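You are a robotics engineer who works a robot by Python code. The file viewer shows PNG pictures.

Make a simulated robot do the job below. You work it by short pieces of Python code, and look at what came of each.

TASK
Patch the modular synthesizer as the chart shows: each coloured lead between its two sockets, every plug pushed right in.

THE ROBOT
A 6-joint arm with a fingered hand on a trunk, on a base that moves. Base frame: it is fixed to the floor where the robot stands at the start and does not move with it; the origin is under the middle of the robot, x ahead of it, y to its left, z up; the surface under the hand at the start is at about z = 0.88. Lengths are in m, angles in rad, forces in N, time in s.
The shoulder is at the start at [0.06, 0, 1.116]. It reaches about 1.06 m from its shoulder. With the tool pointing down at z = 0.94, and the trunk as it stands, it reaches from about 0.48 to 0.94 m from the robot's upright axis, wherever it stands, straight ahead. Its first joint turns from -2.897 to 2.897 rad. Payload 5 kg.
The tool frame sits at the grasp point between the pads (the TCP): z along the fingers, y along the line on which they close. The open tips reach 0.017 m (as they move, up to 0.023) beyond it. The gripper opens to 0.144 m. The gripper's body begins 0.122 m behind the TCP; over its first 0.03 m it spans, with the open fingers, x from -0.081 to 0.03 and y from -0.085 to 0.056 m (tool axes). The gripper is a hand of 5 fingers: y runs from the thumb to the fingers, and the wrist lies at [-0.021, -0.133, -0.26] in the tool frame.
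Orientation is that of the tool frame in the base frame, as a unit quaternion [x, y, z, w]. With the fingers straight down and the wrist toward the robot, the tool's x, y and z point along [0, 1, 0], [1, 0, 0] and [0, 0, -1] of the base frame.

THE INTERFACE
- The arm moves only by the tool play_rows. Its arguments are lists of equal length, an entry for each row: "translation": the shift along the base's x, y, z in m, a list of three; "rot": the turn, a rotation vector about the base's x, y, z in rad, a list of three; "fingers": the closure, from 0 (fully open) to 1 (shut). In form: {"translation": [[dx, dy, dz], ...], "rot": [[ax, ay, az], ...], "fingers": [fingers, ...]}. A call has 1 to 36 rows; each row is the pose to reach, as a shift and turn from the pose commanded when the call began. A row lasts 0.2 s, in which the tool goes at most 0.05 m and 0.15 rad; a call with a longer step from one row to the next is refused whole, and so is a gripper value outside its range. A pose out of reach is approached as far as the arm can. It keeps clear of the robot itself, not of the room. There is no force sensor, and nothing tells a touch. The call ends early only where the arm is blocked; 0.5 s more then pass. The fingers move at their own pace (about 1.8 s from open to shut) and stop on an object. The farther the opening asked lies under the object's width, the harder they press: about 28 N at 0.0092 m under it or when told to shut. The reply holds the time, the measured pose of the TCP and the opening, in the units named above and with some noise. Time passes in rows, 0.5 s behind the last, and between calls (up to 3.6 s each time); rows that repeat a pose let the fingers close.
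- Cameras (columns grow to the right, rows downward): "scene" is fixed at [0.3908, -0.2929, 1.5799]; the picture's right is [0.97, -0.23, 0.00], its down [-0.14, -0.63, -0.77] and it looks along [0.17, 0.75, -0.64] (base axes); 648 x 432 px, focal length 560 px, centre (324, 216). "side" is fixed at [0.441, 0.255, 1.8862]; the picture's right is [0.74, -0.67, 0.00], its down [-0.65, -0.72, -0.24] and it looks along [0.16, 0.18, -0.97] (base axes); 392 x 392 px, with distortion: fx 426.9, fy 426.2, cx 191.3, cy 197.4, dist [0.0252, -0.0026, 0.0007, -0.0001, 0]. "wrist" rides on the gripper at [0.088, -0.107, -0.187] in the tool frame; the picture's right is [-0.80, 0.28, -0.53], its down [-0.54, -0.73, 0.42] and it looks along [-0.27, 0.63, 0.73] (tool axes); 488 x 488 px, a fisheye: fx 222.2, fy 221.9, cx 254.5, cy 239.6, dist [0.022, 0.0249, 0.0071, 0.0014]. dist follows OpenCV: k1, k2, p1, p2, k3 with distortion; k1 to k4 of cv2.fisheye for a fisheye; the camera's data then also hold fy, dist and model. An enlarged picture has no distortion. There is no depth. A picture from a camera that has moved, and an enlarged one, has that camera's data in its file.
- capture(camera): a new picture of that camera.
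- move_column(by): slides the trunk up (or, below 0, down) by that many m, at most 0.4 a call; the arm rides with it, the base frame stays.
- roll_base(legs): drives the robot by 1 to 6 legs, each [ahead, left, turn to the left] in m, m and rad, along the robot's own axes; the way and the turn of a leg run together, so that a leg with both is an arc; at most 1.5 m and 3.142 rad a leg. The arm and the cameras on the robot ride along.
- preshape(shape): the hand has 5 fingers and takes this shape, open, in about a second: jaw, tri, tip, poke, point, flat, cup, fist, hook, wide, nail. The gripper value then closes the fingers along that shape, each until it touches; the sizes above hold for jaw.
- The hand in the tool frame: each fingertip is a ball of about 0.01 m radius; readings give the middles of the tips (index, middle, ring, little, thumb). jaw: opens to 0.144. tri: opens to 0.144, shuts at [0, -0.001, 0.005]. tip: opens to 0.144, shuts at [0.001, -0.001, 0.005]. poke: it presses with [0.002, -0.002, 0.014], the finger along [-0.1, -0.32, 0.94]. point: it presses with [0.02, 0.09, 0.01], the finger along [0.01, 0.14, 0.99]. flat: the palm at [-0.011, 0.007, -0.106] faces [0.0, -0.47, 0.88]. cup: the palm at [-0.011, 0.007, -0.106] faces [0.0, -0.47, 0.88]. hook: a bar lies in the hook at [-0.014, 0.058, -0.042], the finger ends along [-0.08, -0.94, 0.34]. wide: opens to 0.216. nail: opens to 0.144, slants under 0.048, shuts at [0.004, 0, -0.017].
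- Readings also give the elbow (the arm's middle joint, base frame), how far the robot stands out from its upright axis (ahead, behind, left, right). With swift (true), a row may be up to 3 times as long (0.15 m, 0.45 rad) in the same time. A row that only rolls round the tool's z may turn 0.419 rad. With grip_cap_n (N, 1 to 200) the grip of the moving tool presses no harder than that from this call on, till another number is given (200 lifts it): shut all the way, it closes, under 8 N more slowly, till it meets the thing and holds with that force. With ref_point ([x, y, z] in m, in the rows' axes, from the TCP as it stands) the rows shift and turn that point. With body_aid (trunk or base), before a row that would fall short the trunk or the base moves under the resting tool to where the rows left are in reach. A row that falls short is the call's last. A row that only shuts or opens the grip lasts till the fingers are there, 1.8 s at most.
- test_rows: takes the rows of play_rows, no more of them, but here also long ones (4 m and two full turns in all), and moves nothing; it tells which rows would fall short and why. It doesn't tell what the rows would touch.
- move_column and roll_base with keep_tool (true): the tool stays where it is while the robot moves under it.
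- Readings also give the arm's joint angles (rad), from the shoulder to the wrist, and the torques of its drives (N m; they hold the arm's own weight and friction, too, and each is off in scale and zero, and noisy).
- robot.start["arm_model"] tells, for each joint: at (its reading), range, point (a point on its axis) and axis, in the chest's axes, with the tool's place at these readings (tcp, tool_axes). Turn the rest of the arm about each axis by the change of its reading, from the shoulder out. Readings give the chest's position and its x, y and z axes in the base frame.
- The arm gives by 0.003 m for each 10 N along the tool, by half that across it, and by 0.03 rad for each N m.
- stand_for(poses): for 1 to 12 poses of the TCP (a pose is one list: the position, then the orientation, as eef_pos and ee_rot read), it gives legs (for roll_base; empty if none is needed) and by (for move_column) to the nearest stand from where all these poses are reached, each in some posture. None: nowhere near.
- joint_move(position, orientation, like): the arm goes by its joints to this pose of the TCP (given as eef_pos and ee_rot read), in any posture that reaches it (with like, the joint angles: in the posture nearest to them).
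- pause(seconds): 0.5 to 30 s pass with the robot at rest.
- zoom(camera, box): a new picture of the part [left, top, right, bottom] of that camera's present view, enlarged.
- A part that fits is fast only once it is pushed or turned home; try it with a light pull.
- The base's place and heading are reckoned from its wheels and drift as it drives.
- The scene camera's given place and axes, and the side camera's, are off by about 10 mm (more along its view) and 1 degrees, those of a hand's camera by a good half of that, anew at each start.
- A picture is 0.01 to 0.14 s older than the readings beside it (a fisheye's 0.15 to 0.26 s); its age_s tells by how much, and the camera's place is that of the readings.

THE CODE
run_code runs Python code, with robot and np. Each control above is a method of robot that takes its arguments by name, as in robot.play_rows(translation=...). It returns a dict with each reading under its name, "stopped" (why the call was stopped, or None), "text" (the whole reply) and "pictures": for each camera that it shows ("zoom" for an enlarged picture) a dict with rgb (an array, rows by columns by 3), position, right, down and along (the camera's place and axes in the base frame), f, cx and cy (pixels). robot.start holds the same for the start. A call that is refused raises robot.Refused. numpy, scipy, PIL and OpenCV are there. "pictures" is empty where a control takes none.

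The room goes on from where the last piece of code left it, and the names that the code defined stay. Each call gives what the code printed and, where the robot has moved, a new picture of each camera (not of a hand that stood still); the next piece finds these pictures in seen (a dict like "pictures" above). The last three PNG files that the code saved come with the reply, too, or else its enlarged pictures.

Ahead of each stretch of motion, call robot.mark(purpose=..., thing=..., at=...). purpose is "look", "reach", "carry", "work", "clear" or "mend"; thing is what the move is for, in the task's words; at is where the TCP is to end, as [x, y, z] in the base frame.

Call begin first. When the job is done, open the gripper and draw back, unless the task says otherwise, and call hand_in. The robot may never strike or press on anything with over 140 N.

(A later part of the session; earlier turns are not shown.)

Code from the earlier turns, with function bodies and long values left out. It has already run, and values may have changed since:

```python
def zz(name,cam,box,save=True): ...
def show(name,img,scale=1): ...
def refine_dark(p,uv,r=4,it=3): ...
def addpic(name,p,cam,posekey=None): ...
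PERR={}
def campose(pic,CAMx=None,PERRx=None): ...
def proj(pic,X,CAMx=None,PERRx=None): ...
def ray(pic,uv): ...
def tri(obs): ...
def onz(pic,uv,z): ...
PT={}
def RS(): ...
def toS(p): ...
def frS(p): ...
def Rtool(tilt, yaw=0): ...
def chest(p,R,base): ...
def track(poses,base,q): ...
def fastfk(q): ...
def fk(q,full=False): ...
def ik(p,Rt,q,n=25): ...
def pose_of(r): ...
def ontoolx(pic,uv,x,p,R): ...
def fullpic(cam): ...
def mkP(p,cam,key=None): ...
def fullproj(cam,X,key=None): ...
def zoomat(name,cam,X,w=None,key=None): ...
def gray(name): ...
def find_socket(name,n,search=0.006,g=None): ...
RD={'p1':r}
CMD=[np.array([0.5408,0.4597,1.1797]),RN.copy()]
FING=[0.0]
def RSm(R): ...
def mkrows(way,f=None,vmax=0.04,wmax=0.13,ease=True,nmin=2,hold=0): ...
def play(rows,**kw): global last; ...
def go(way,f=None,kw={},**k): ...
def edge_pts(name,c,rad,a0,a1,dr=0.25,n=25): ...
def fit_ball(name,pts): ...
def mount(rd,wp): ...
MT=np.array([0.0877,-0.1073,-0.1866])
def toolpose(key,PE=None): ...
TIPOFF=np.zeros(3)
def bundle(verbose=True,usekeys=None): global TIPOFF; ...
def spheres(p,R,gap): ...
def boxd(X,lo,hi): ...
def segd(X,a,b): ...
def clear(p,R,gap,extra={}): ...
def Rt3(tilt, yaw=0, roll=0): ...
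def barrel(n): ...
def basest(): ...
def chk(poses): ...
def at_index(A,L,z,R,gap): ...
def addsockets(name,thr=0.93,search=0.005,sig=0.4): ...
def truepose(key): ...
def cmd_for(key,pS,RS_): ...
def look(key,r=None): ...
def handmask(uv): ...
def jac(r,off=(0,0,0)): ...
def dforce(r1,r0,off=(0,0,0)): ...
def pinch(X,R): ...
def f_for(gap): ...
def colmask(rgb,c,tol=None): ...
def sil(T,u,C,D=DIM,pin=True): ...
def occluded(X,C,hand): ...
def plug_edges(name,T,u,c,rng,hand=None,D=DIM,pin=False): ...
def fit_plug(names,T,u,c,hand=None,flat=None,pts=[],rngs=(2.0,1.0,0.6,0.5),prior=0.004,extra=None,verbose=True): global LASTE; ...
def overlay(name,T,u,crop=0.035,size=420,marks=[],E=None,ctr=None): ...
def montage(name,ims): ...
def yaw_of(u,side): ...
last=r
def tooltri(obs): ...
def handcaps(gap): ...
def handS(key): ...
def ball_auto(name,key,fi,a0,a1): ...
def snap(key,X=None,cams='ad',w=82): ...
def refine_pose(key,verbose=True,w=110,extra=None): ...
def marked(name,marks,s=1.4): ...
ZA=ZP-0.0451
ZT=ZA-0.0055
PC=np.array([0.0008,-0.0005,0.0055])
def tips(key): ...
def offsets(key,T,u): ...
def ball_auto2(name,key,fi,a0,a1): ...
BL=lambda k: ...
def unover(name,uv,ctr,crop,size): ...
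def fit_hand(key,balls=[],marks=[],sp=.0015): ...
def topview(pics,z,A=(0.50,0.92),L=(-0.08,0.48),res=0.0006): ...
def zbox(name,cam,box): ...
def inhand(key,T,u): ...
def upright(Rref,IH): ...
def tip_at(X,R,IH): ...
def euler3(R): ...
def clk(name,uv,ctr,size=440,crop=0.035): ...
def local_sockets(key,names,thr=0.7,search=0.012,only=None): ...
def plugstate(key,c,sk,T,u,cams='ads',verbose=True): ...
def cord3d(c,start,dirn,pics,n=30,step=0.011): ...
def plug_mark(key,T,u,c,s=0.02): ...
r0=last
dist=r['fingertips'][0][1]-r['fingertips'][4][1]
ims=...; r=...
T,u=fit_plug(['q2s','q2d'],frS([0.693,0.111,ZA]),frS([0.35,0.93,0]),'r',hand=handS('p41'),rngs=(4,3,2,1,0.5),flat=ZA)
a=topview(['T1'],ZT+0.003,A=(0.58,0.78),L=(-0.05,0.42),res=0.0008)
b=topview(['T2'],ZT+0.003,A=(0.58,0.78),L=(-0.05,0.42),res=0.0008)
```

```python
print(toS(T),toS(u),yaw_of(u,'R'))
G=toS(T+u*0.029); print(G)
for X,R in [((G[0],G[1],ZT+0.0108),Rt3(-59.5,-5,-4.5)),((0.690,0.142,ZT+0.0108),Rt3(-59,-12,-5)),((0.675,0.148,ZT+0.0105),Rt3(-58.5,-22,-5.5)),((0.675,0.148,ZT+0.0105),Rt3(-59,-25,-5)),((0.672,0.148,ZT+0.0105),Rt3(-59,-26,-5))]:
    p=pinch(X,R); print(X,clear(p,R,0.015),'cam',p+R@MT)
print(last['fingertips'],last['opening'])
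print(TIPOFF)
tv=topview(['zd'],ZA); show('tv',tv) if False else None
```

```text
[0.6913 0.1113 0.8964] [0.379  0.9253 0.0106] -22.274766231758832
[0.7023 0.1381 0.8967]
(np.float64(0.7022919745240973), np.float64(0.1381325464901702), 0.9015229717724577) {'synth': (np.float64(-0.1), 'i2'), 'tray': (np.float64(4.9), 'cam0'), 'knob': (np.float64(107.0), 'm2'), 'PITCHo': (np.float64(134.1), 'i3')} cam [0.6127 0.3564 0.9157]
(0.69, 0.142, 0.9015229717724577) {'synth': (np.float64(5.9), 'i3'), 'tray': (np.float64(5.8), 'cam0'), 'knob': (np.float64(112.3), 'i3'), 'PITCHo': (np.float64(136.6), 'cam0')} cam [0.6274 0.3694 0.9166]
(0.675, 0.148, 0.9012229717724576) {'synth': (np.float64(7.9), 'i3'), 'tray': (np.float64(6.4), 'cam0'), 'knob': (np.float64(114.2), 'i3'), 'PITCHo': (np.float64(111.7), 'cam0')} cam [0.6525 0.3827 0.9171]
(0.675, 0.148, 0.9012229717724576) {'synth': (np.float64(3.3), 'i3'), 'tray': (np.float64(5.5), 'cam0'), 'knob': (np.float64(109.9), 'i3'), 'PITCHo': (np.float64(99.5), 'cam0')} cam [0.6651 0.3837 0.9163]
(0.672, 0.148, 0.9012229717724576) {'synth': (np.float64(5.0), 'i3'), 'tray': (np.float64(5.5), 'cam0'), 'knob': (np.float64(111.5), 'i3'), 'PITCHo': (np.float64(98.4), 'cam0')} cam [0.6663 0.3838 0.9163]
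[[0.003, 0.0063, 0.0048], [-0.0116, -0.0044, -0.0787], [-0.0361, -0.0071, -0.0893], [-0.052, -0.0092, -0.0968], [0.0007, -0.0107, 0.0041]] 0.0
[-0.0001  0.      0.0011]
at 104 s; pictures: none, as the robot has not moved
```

```python
robot.mark(purpose='reach',thing='red lead, second plug',at=frS([0.675,0.148,0.901]).tolist())
Ra=Rt3(-59.5,-4,-4.5); Rb=Rt3(-59,-12,-5); Rc_=Rt3(-58.5,-23,-5)
W0=cmd_for('p41',pinch((0.7012,0.1385,0.915),Ra),Ra)
W1=cmd_for('p41',pinch((0.7012,0.1385,ZT+0.0113),Ra),Ra)
W2=cmd_for('p41',pinch((0.689,0.143,ZT+0.0113),Rb),Rb)
W3=cmd_for('p41',pinch((0.675,0.148,ZT+0.0113),Rc_),Rc_)
r0=last
r=go([W0],f=f_for(0.016),nmin=2)
r=go([W1],vmax=0.007,nmin=2)
print(dforce(r,r0,PC))
r=go([W2,W3],vmax=0.006,wmax=0.07)
print(dforce(r,r0,PC))
snap('p42',cams='ads')
```

```text
t 105.1 S [0.701  0.1422 0.9194] err mm [-0.7 -0.4 -0.1] rot err [-0.005  0.005 -0.009] open 0.0159 tips [0.001, 0.016, 0.0052] [-0.0003, -0.0197, 0.0044]
t 106.2 S [0.701  0.1421 0.9066] err mm [-0.7 -0.5  0.1] rot err [-0.006  0.004 -0.008] open 0.0152 tips [0.0008, 0.0178, 0.0048] [0.0004, -0.0191, 0.0052]
(array([0.6436, 0.4343, 0.5862]), array([ 0.1311,  0.1812, -0.4753,  0.0339,  0.0453,  0.0491]))
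t 107.9 S [0.6787 0.1509 0.9092] err mm [ 2.  -0.7  2.6] rot err [-0.004 -0.007  0.001] open 0.0151 tips [0.0012, 0.0191, 0.0061] [-0.0004, -0.0186, 0.0042]
(array([3.5143, 0.9854, 3.0069]), array([ 0.0726, -1.9002,  1.032 ,  0.0663, -0.1297,  0.1107]))
no sockets
pinch [0.6761 0.149  0.9057] index [0.694  0.141  0.9069] thumb [0.6595 0.1565 0.9056]
at 108 s; pictures: scene, wrist, side, 380_zoom.png, 381_zoom.png, 382_zoom.png
```

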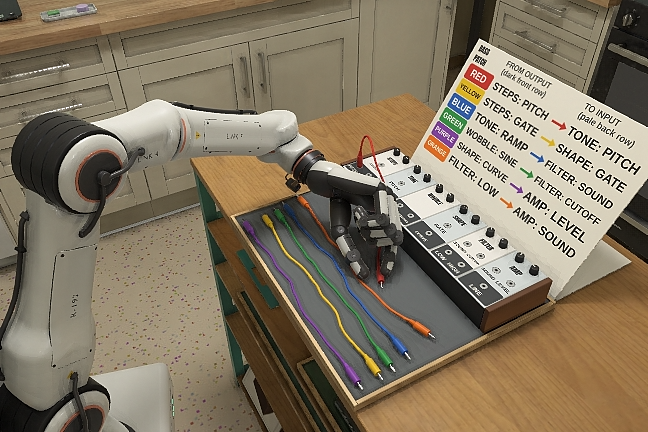

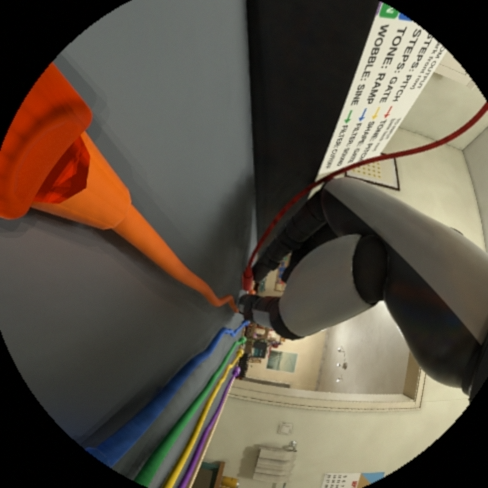

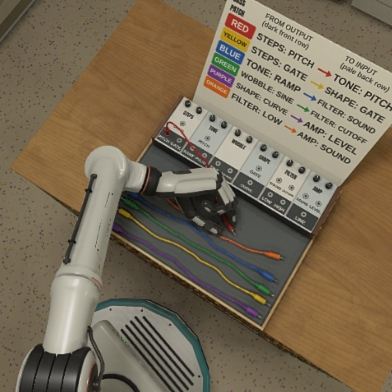

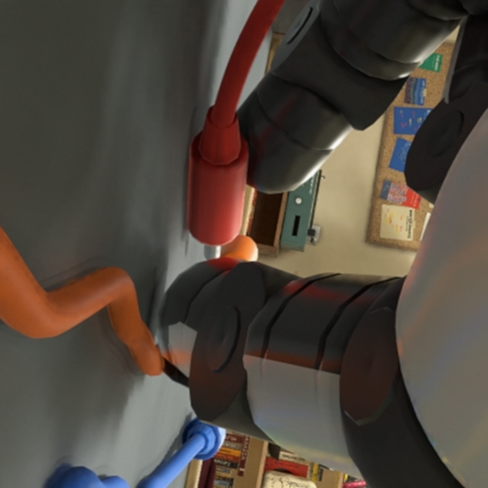

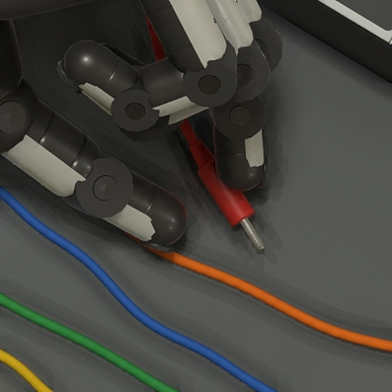

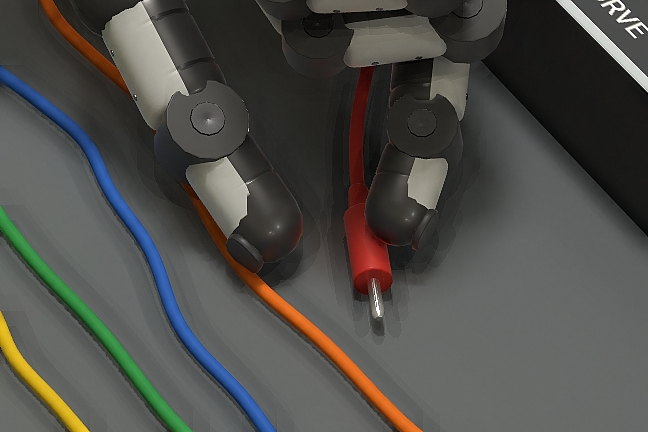

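```python
k='p42'
print(PERR.get('p41'),PERR.get('p42'))
fit_hand(k,[(k+'s',0,40,120),(k+'d',0,10,90),(k+'d',4,-30,40),(k+'s',4,-40,20)])
print([toS(x) for x in tips(k)])
T0_=frS([0.668,0.122,ZA]); u0_=frS([0.4,0.92,0]); u0_/=np.linalg.norm(u0_)
```

```text
[ 0.0013  0.0003 -0.0004  0.0004 -0.0002  0.0008] None
p42 hand perr [ 1.4  0.7 -0.7  0.6 -0.   1.1] res [-0.  -0.1 -3.6  0.9  1.4  0.3  0.9 -0.6]
[array([0.6954, 0.1404, 0.9057]), array([0.661 , 0.1559, 0.9044])]
at 108 s; pictures: none, as the robot has not moved
```

```python
T0_=tri([(k+'s',np.array([378,318.])),(k+'d',np.array([261,249.]))]); e_=tri([(k+'s',np.array([357,190.])),(k+'d',np.array([196,150.]))])
print(toS(T0_),toS(e_))
u0_=e_-T0_; u0_/=np.linalg.norm(u0_)
T,u=fit_plug([k+'s',k+'d'],T0_,u0_,'r',hand=handS(k),flat=ZA); print(yaw_of(u,'R')); offsets(k,T,u)
montage('m',[overlay(k+c,T,u,marks=[(x,(255,255,0)) for x in tips(k)]) for c in 'ads'])
print([toS(onz(k+'s',np.array(uv,float),ZT+0.0018)) for uv in [(60,20),(120,85),(195,200),(240,270),(300,325),(400,420)]])
print([toS(onz(k+'s',np.array(uv,float),ZT+0.0018)) for uv in [(5,75),(90,150),(160,280),(260,425)]])
```

```text
[0.6734 0.1165 0.8964] [0.6933 0.1584 0.8991]
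fit {'p42s': 45, 'p42d': 46} med 0.1 mm; tip [0.6742 0.1169 0.8963] u [ 0.4449  0.8953 -0.0204] sd mm [0.04 0.07 0.17 0.11 0.23]
-26.425103319797735
s [0.0303 0.0288] offs [ 0.0078 -0.0036  0.01  ] [-0.026   0.0131  0.0087] wedge 33.0 pin in tool [-0.0075  0.0079  0.0371] [-0.5453 -0.0585  0.8362]
[array([0.658 , 0.2682, 0.8925]), array([0.6597, 0.2346, 0.8925]), array([0.6548, 0.1828, 0.8925]), array([0.6518, 0.1532, 0.8925]), array([0.6554, 0.1276, 0.8925]), array([0.6606, 0.0857, 0.8925])]
[array([0.6319, 0.2551, 0.8925]), array([0.6385, 0.2151, 0.8925]), array([0.6303, 0.1609, 0.8925]), array([0.627 , 0.1025, 0.8925])]
at 108 s; pictures: m.png
```

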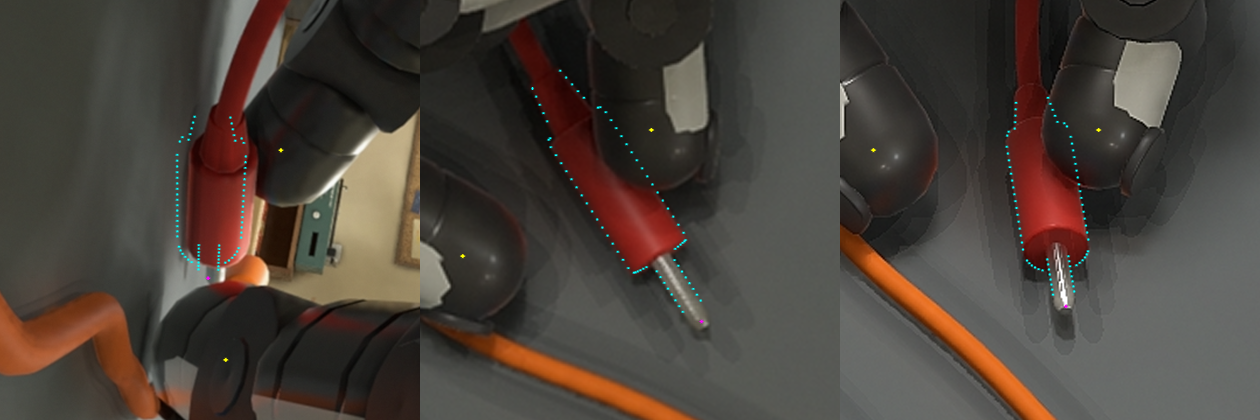

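```python
G=toS(T+u*0.0245); print(G)
Rg=Rt3(-59,-20,-5)
print(clear(pinch((G[0],G[1],ZT+0.0103),Rg),Rg,0.015))
robot.mark(purpose='reach',thing='red lead, second plug',at=frS([G[0],G[1],0.901]).tolist())
Ra=Rt3(-58.5,-23,-5)
W0=cmd_for('p41',pinch((0.678,0.147,0.9095),Ra),Ra)
W1=cmd_for('p41',pinch((G[0],G[1],0.908),Rg),Rg)
W2=cmd_for('p41',pinch((G[0],G[1],ZT+0.0105),Rg),Rg)
r0=go([W0,W1],vmax=0.007,nmin=3)
r=go([W2],vmax=0.004,nmin=2)
print(dforce(r,r0,PC))
k='p43'; snap(k,cams='ads')
fit_hand(k,[(k+'s',0,40,120),(k+'d',0,10,90),(k+'d',4,-30,40),(k+'s',4,-40,20)])
print([toS(x) for x in tips(k)])
T,u=fit_plug([k+'s',k+'d'],T,u,'r',hand=handS(k),flat=ZA); print(yaw_of(u,'R')); offsets(k,T,u)
montage('m',[overlay(k+c,T,u,marks=[(x,(255,255,0)) for x in tips(k)]) for c in 'ads'])
```

```text
[0.6851 0.1389 0.8958]
{'synth': (np.float64(-0.1), 'i3'), 'tray': (np.float64(5.3), 'cam0'), 'knob': (np.float64(106.0), 'i3'), 'PITCHo': (np.float64(109.6), 'cam0')}
t 109.2 S [0.6864 0.1415 0.9132] err mm [-0.3 -1.1  0.6] rot err [-0.004  0.004 -0.005] open 0.016 tips [0.0018, 0.0173, 0.0057] [-0.0004, -0.0186, 0.0042]
t 110.3 S [0.6856 0.1417 0.908 ] err mm [-1.1 -0.9  2.2] rot err [ 0.008 -0.016  0.004] open 0.0164 tips [0.0018, 0.0173, 0.0057] [-0.0004, -0.0186, 0.0042]
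(array([-2.1891,  1.0666,  5.8087]), array([-0.5617, -0.0402,  1.1949,  0.0953, -0.4049, -0.605 ]))
no sockets
pinch [0.6846 0.1382 0.9037] index [0.7015 0.1324 0.9046] thumb [0.6677 0.1448 0.9035]
p43 hand perr [ 0.3 -0.4  2.4 -1.7 -0.8 -0.1] res [-0.2  1.   0.6 -4.2 -1.3  1.8  0.4 -0.1]
[array([0.7014, 0.1309, 0.907 ]), array([0.6676, 0.1433, 0.9058])]
fit {'p43s': 55, 'p43d': 58} med 0.08 mm; tip [0.6697 0.1158 0.896 ] u [0.6284 0.7777 0.0162] sd mm [0.04 0.06 0.12 0.07 0.18]
-38.93668268034236
s [0.0319 0.0202] offs [ 0.0117 -0.0096  0.0105] [-0.0148  0.0118  0.0095] wedge 30.8 pin in tool [-0.0044 -0.0083  0.0325] [-0.514  -0.3256  0.7936]
at 111 s; pictures: scene, wrist, side, m.png
```

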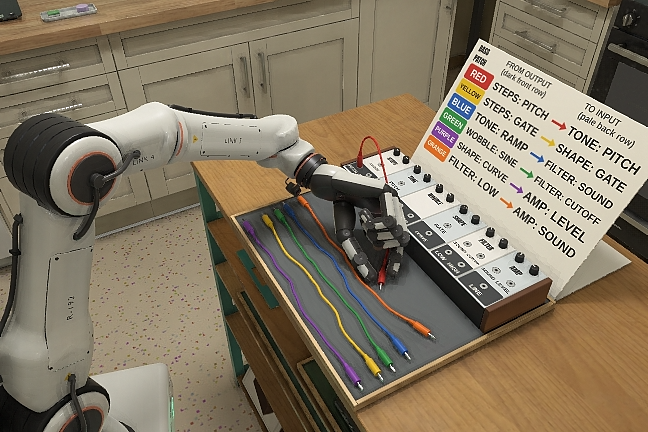

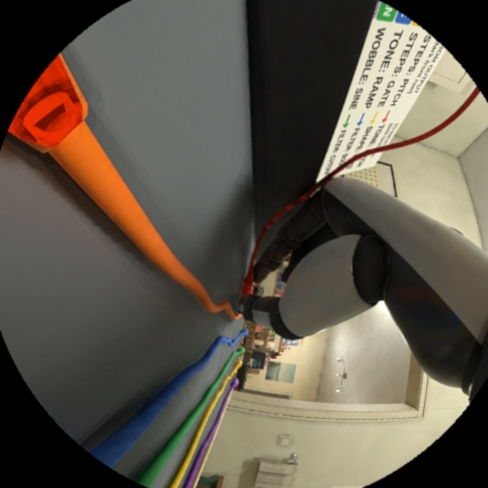

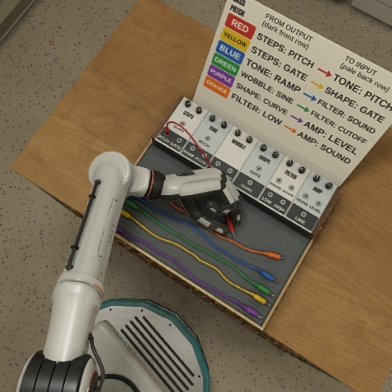

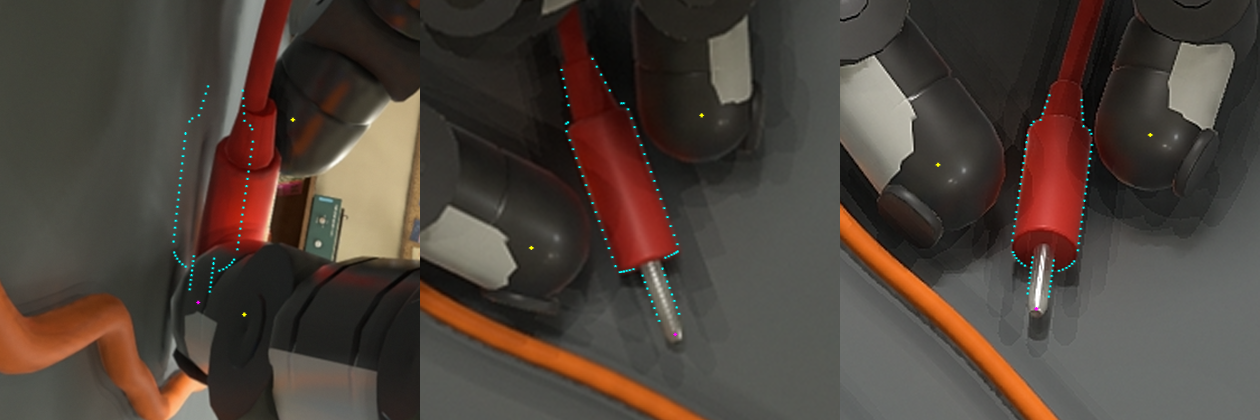

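```python
PERR[k]=np.array([0.0005,0.002,-0.002,0,0,0.])
mkk=plug_mark(k,T,u,'r')
fit_hand(k,[(k+'s',0,40,120),(k+'d',0,10,90),(k+'d',4,-30,40),(k+'s',4,-40,20)],[mkk])
print([toS(x) for x in tips(k)]); offsets(k,T,u)
montage('m',[overlay(k+c,T,u,marks=[(x,(255,255,0)) for x in tips(k)]) for c in 'ads'])
zbox('zs','scene',[320,130,440,300]); zbox('zd','side',[165,115,265,245])
```

```text
p43 hand perr [ 1.7  2.  -0.7  0.8  0.1  1.1] res [ 0.2  1.8 -2.1 -3.7 -0.7  4.   1.5  0.8 -0.9 -0. ]
[array([0.7036, 0.133 , 0.9032]), array([0.6698, 0.1453, 0.9021])]
s [0.0348 0.0231] offs [ 0.0121 -0.0099  0.0067] [-0.0144  0.0115  0.0058] wedge 20.4 pin in tool [-0.0092 -0.0093  0.0326] [-0.5156 -0.3265  0.7922]
at 111 s; pictures: m.png
```

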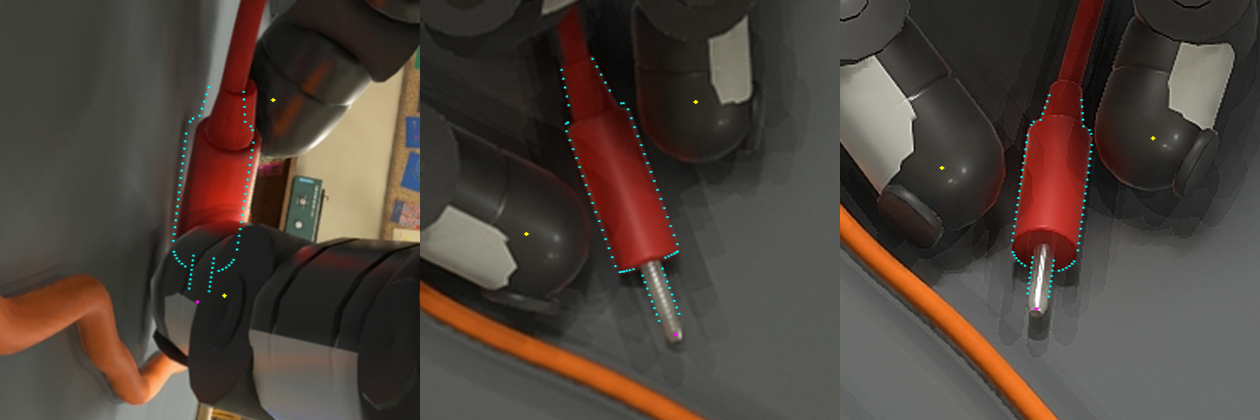

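```python
zbox('zs','scene',[300,130,480,310]); zbox('zd','side',[160,115,270,245])
zbox('zw','wrist',[200,130,400,340])
```

```text
at 111 s; pictures: 397_zoom.png, 398_zoom.png, 399_zoom.png
```

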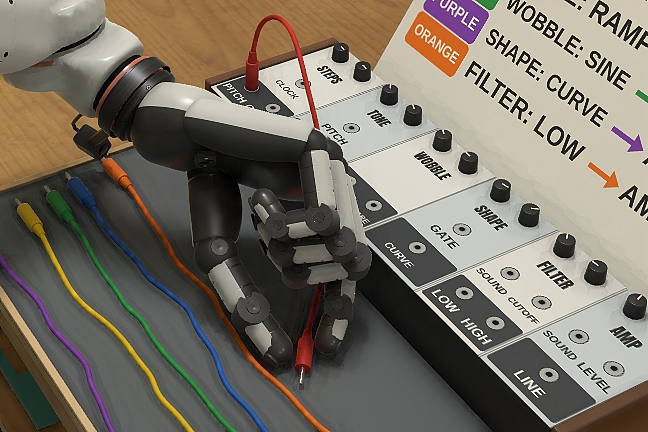

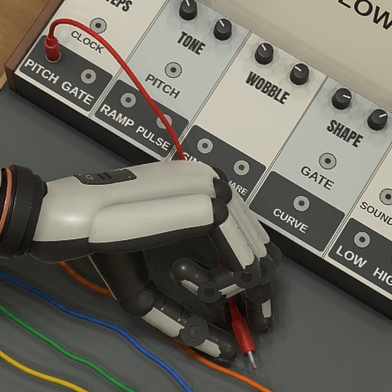

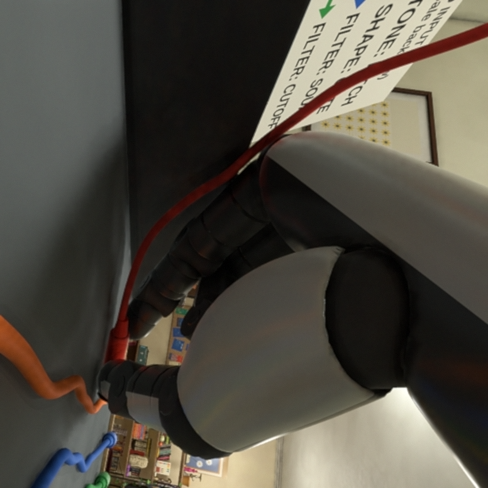

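```python
robot.mark(purpose='reach',thing='red lead, second plug',at=frS([0.686,0.137,0.901]).tolist())
Rg=Rt3(-59,-17,-5); Gx=np.array([0.6852,0.1366])
r0=go([cmd_for('p41',pinch((Gx[0],Gx[1],0.9046),Rg),Rg)],nmin=2)
r=go([(CMD[0],CMD[1])],f=1.0,nmin=4,kw=dict(grip_cap_n=2))
def pad(r=None):
    r=r or last; return round(r['fingertips'][0][1]-r['fingertips'][4][1],4)
print('pad',pad(),dforce(r,r0,PC))
k='p44'; PERR[k]=PERR['p43'].copy(); snap(k,cams='ads')
T,u=fit_plug([k+'s',k+'d'],T,u,'r',hand=handS(k),flat=ZA,rngs=(3,2,1,0.6,0.5),prior=0.008); print(yaw_of(u,'R')); offsets(k,T,u)
montage('m',[overlay(k+c,T,u,marks=[(x,(255,255,0)) for x in tips(k)]) for c in 'ads'])
```

```text
t 111.5 S [0.6857 0.1395 0.9097] err mm [-0.9 -0.9  0.5] rot err [-0.004 -0.003 -0.   ] open 0.0145 tips [0.0007, 0.0182, 0.0059] [-0.0004, -0.0191, 0.0046]
t 113.0 S [0.6861 0.1393 0.9102] err mm [-0.5 -1.1  1. ] rot err [-0.003 -0.003 -0.002] open 0.0028 tips [0.0029, 0.0122, 0.006] [-0.0008, -0.0122, 0.0043]
pad 0.0244 (array([-0.1831,  0.321 ,  1.6119]), array([ 0.2044, -0.6303, -0.0125,  0.0573, -0.0318,  0.0535]))
no sockets
pinch [0.6866 0.1388 0.9061] index [0.6991 0.1356 0.9052] thumb [0.6754 0.1425 0.907 ]
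fit {'p44s': 30, 'p44d': 34} med 0.07 mm; tip [0.6716 0.114  0.8962] u [ 0.5771  0.8167 -0.0002] sd mm [0.05 0.09 0.12 0.06 0.17]
-35.2455850115917
s [0.0326 0.0245] offs [ 0.0085 -0.006   0.0086] [-0.0105  0.0074  0.0104] wedge 39.1 pin in tool [-0.0056 -0.0085  0.0343] [-0.5102 -0.3087  0.8028]
at 113 s; pictures: scene, wrist, side, m.png
```

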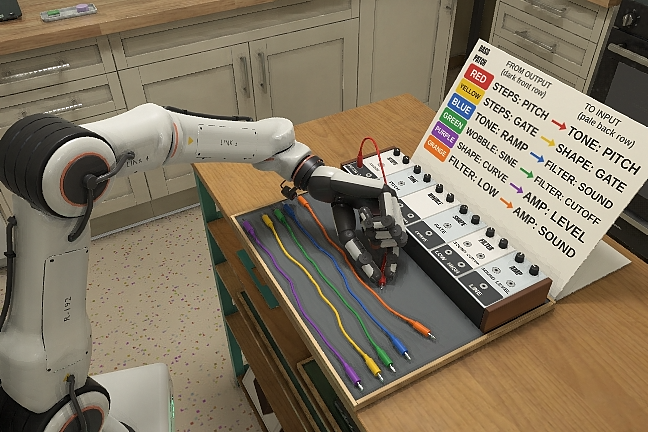

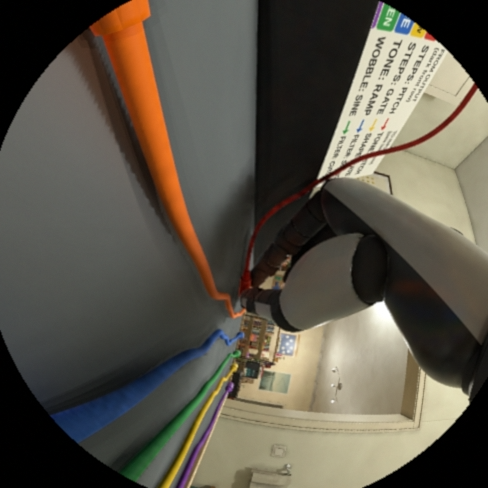

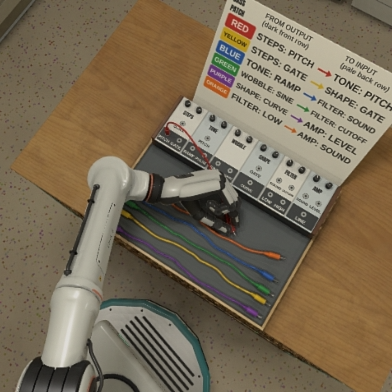

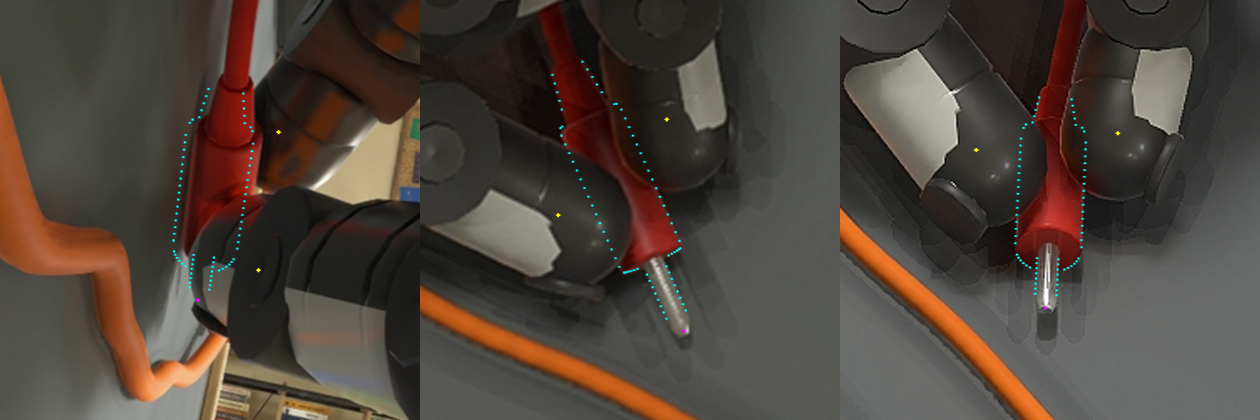

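```python
r0=last
r=go([(CMD[0]+[0,0,-0.0055],CMD[1])],vmax=0.002,nmin=3)
print('pad',pad(),dforce(r,r0,PC))
k='p45'; PERR[k]=PERR['p43'].copy(); snap(k,cams='ads')
T,u=fit_plug([k+'s',k+'d'],T,u,'r',hand=handS(k),flat=ZA,rngs=(3,2,1,0.6,0.5),prior=0.008); print(yaw_of(u,'R')); offsets(k,T,u)
montage('m',[overlay(k+c,T,u,marks=[(x,(255,255,0)) for x in tips(k)]) for c in 'ads'])
```

```text
t 114.1 S [0.6875 0.1396 0.9067] err mm [ 0.9 -0.9  3. ] rot err [-0.006 -0.004 -0.001] open 0.0027 tips [0.0016, 0.0126, 0.0058] [-0.0016, -0.0128, 0.0042]
pad 0.0254 (array([-0.6057, -0.124 ,  7.2017]), array([-0.0245, -1.2306,  0.8901,  0.0337, -0.1321, -0.0029]))
no sockets
pinch [0.688  0.1389 0.9025] index [0.7006 0.1352 0.9029] thumb [0.676  0.1424 0.904 ]
fit {'p45s': 30, 'p45d': 35} med 0.08 mm; tip [0.6723 0.1137 0.896 ] u [0.5669 0.8238 0.0066] sd mm [0.04 0.07 0.11 0.06 0.17]
-34.532630500881794
s [0.0328 0.0249] offs [ 0.0095 -0.0066  0.0063] [-0.0106  0.0072  0.0075] wedge 29.3 pin in tool [-0.009  -0.0087  0.0331] [-0.508  -0.2993  0.8077]
at 114 s; pictures: scene, wrist, side, m.png
```

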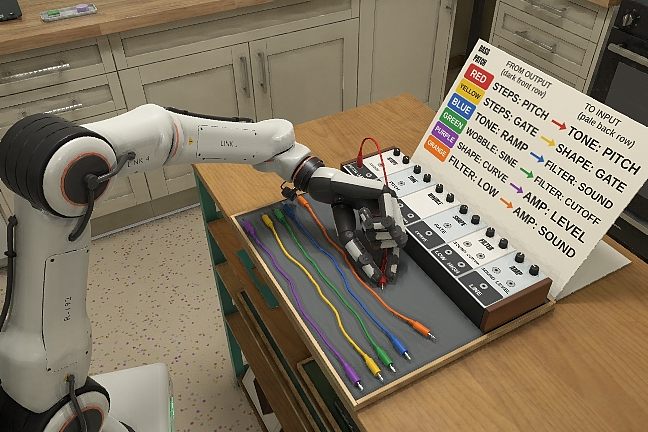

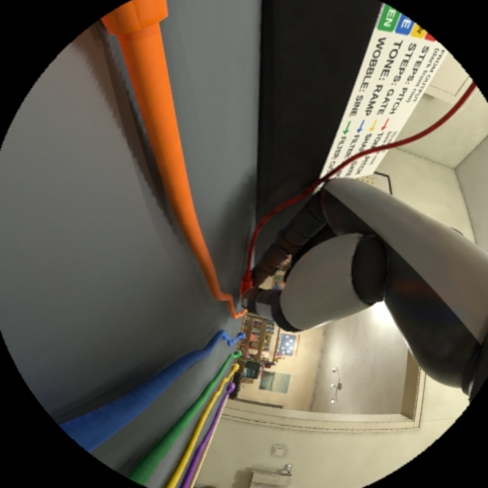

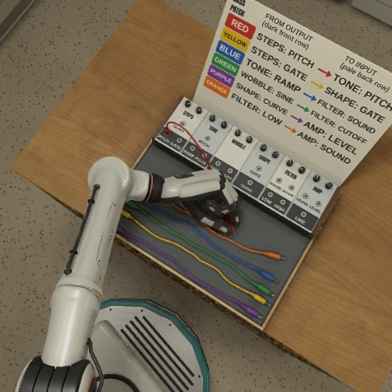

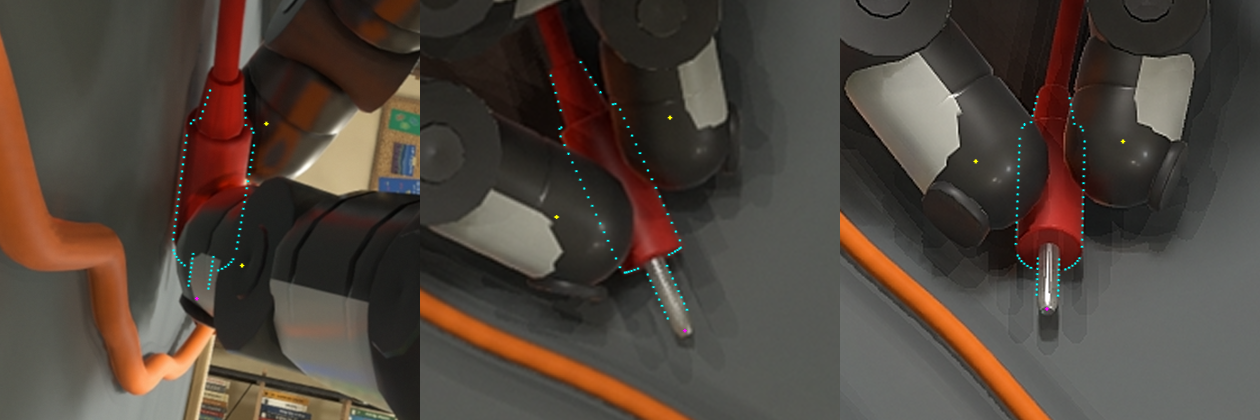

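```python
Gx=np.array([0.680,0.1366])
Ra=Rt3(-58.7,-2,-5); Rb=Rt3(-59,-19,-5)
for R_ in (Ra,Rb):
    p=pinch((Gx[0]+0.0015,Gx[1]+0.002,0.9012),R_); print(clear(p,R_,0.008),p+R_@MT)
Rg=Rt3(-59,-17,-5)
W0=cmd_for('p41',pinch((0.6845,0.1366,0.9035),Rg),Rg)
W1=cmd_for('p41',pinch((Gx[0],Gx[1],0.9035),Ra),Ra)
W2=cmd_for('p41',pinch((Gx[0],Gx[1],0.8988),Ra),Ra)
W3=cmd_for('p41',pinch((Gx[0],Gx[1],0.8982),Rb),Rb)
r0=go([W0,W1],vmax=0.005,wmax=0.09); print('pad',pad())
r=go([W2,W3],vmax=0.003,wmax=0.07)
print('pad',pad(),dforce(r,RD['p44'],PC))
k='p46'; PERR[k]=PERR['p43'].copy(); snap(k,cams='ads')
p,R=toolpose(k); u0_=frS([np.sin(np.radians(25)),np.cos(np.radians(25)),0]); T0_=p+R@PC-u0_*0.029; T0_[2]=ZA
T,u=fit_plug([k+'s',k+'d'],T0_,u0_,'r',hand=handS(k),flat=ZA,rngs=(4,3,2,1,0.6,0.5),prior=0.008); print(yaw_of(u,'R')); offsets(k,T,u)
montage('m',[overlay(k+c,T,u,marks=[(x,(255,255,0)) for x in tips(k)]) for c in 'ads'])
```

```text
{'synth': (np.float64(23.4), 'm2'), 'tray': (np.float64(6.6), 'cam0'), 'knob': (np.float64(130.0), 'm2'), 'PITCHo': (np.float64(141.9), 'i3')} [0.5803 0.3516 0.9173]
{'synth': (np.float64(4.6), 'i3'), 'tray': (np.float64(5.5), 'cam0'), 'knob': (np.float64(111.0), 'i3'), 'PITCHo': (np.float64(117.1), 'cam0')} [0.6471 0.3719 0.9162]
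t 115.9 S [0.6804 0.1404 0.9083] err mm [ 0.1 -0.3  0.2] rot err [-0.003 -0.003 -0.001] open 0.0027 tips [0.0016, 0.0126, 0.0058] [-0.0012, -0.012, 0.0041]
pad 0.0246
t 117.7 S [0.6811 0.1405 0.9051] err mm [-0.4  0.1  2.3] rot err [-0.001 -0.004  0.002] open 0.0027 tips [0.0018, 0.013, 0.0056] [-0.0039, -0.0122, 0.0045]
pad 0.0252 (array([0.8862, 0.9388, 4.1321]), array([-0.1408, -0.168 ,  0.4044, -0.0332, -0.0167,  0.0028]))
no sockets
pinch [0.6833 0.1366 0.901 ] index [0.6963 0.1326 0.9014] thumb [0.6714 0.139  0.9044]
fit {'p46s': 35, 'p46d': 37} med 0.08 mm; tip [0.6742 0.1108 0.8962] u [ 0.2907  0.9568 -0.0015] sd mm [0.04 0.05 0.11 0.09 0.15]
-16.901326543266144
s [0.0262 0.0251] offs [ 0.0142 -0.0043  0.0048] [-0.0104  0.0032  0.0078] wedge 26.8 pin in tool [-0.0092 -0.0012  0.0314] [-0.5129  0.0344  0.8577]
at 118 s; pictures: scene, wrist, side, m.png
```

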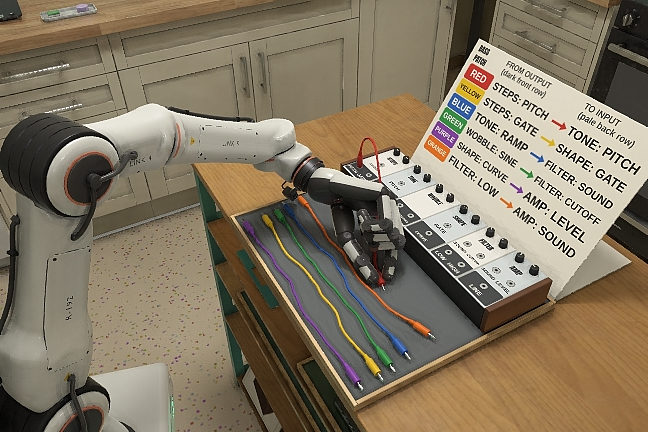

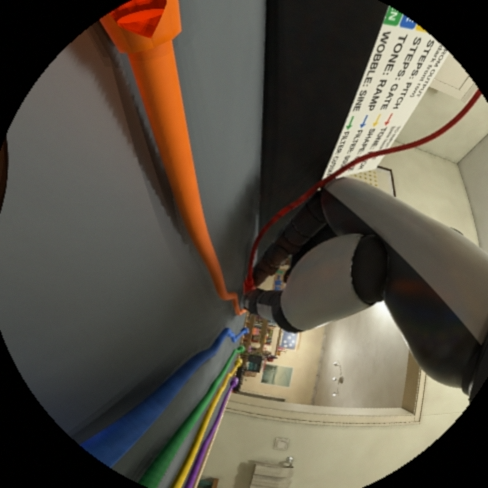

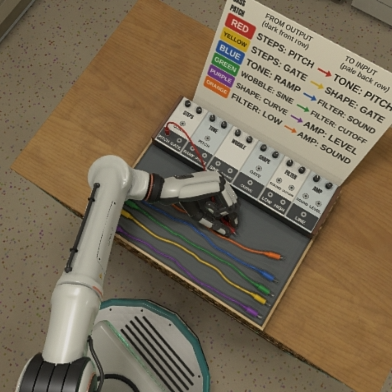

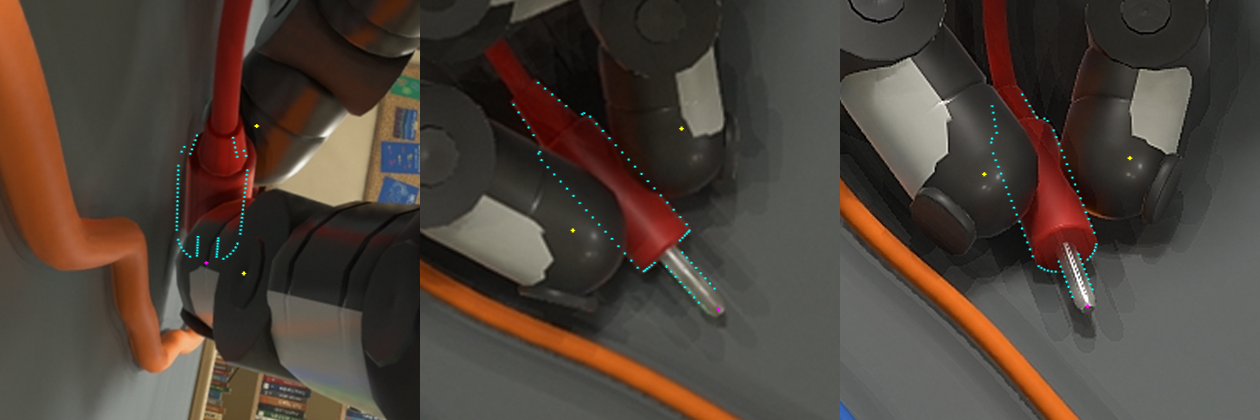

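```python
Rb=Rt3(-59,-18.5,-7.5)
r=go([cmd_for('p41',pinch((Gx[0]-0.0003,Gx[1],0.8962),Rb),Rb)],nmin=2); print('pad',pad(),dforce(r,RD['p44'],PC))
r=go([(CMD[0],CMD[1])],nmin=2,kw=dict(grip_cap_n=7)); print('pad',pad())
robot.mark(purpose='carry',thing='red lead, second plug',at=(PT['TPITCH']+[0,0,0.03]).tolist())
r=go([(CMD[0]+[0,0,0.024],CMD[1])],vmax=0.007); print('pad',pad())
k='p47'; PERR[k]=PERR['p43'].copy(); snap(k,cams='ads')
```

```text
t 118.6 S [0.6809 0.1408 0.9033] err mm [-0.2  0.3  2.5] rot err [-0.004  0.003  0.002] open 0.0025 tips [0.0018, 0.013, 0.0056] [-0.0039, -0.0138, 0.0041]
pad 0.0268 (array([1.5701, 0.3705, 5.2071]), array([-0.2499, -0.523 ,  0.8935, -0.0892,  0.0058,  0.0934]))
t 119.5 S [0.6808 0.1407 0.9036] err mm [-0.3  0.2  2.8] rot err [-0.004 -0.     0.002] open 0.002 tips [0.0019, 0.0124, 0.006] [-0.0036, -0.0121, 0.0039]
pad 0.0245
t 121.0 S [0.6802 0.1393 0.9256] err mm [-0.9 -1.1  0.8] rot err [-0.001  0.001 -0.001] open 0.0001 tips [0.0012, 0.0077, 0.0057] [-0.0006, -0.0087, 0.005]
pad 0.0164
no sockets
pinch [0.6822 0.1365 0.9211] index [0.69   0.1339 0.9217] thumb [0.6743 0.1389 0.9214]
at 121 s; pictures: scene, wrist, side, 434_zoom.png, 435_zoom.png, 436_zoom.png
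```

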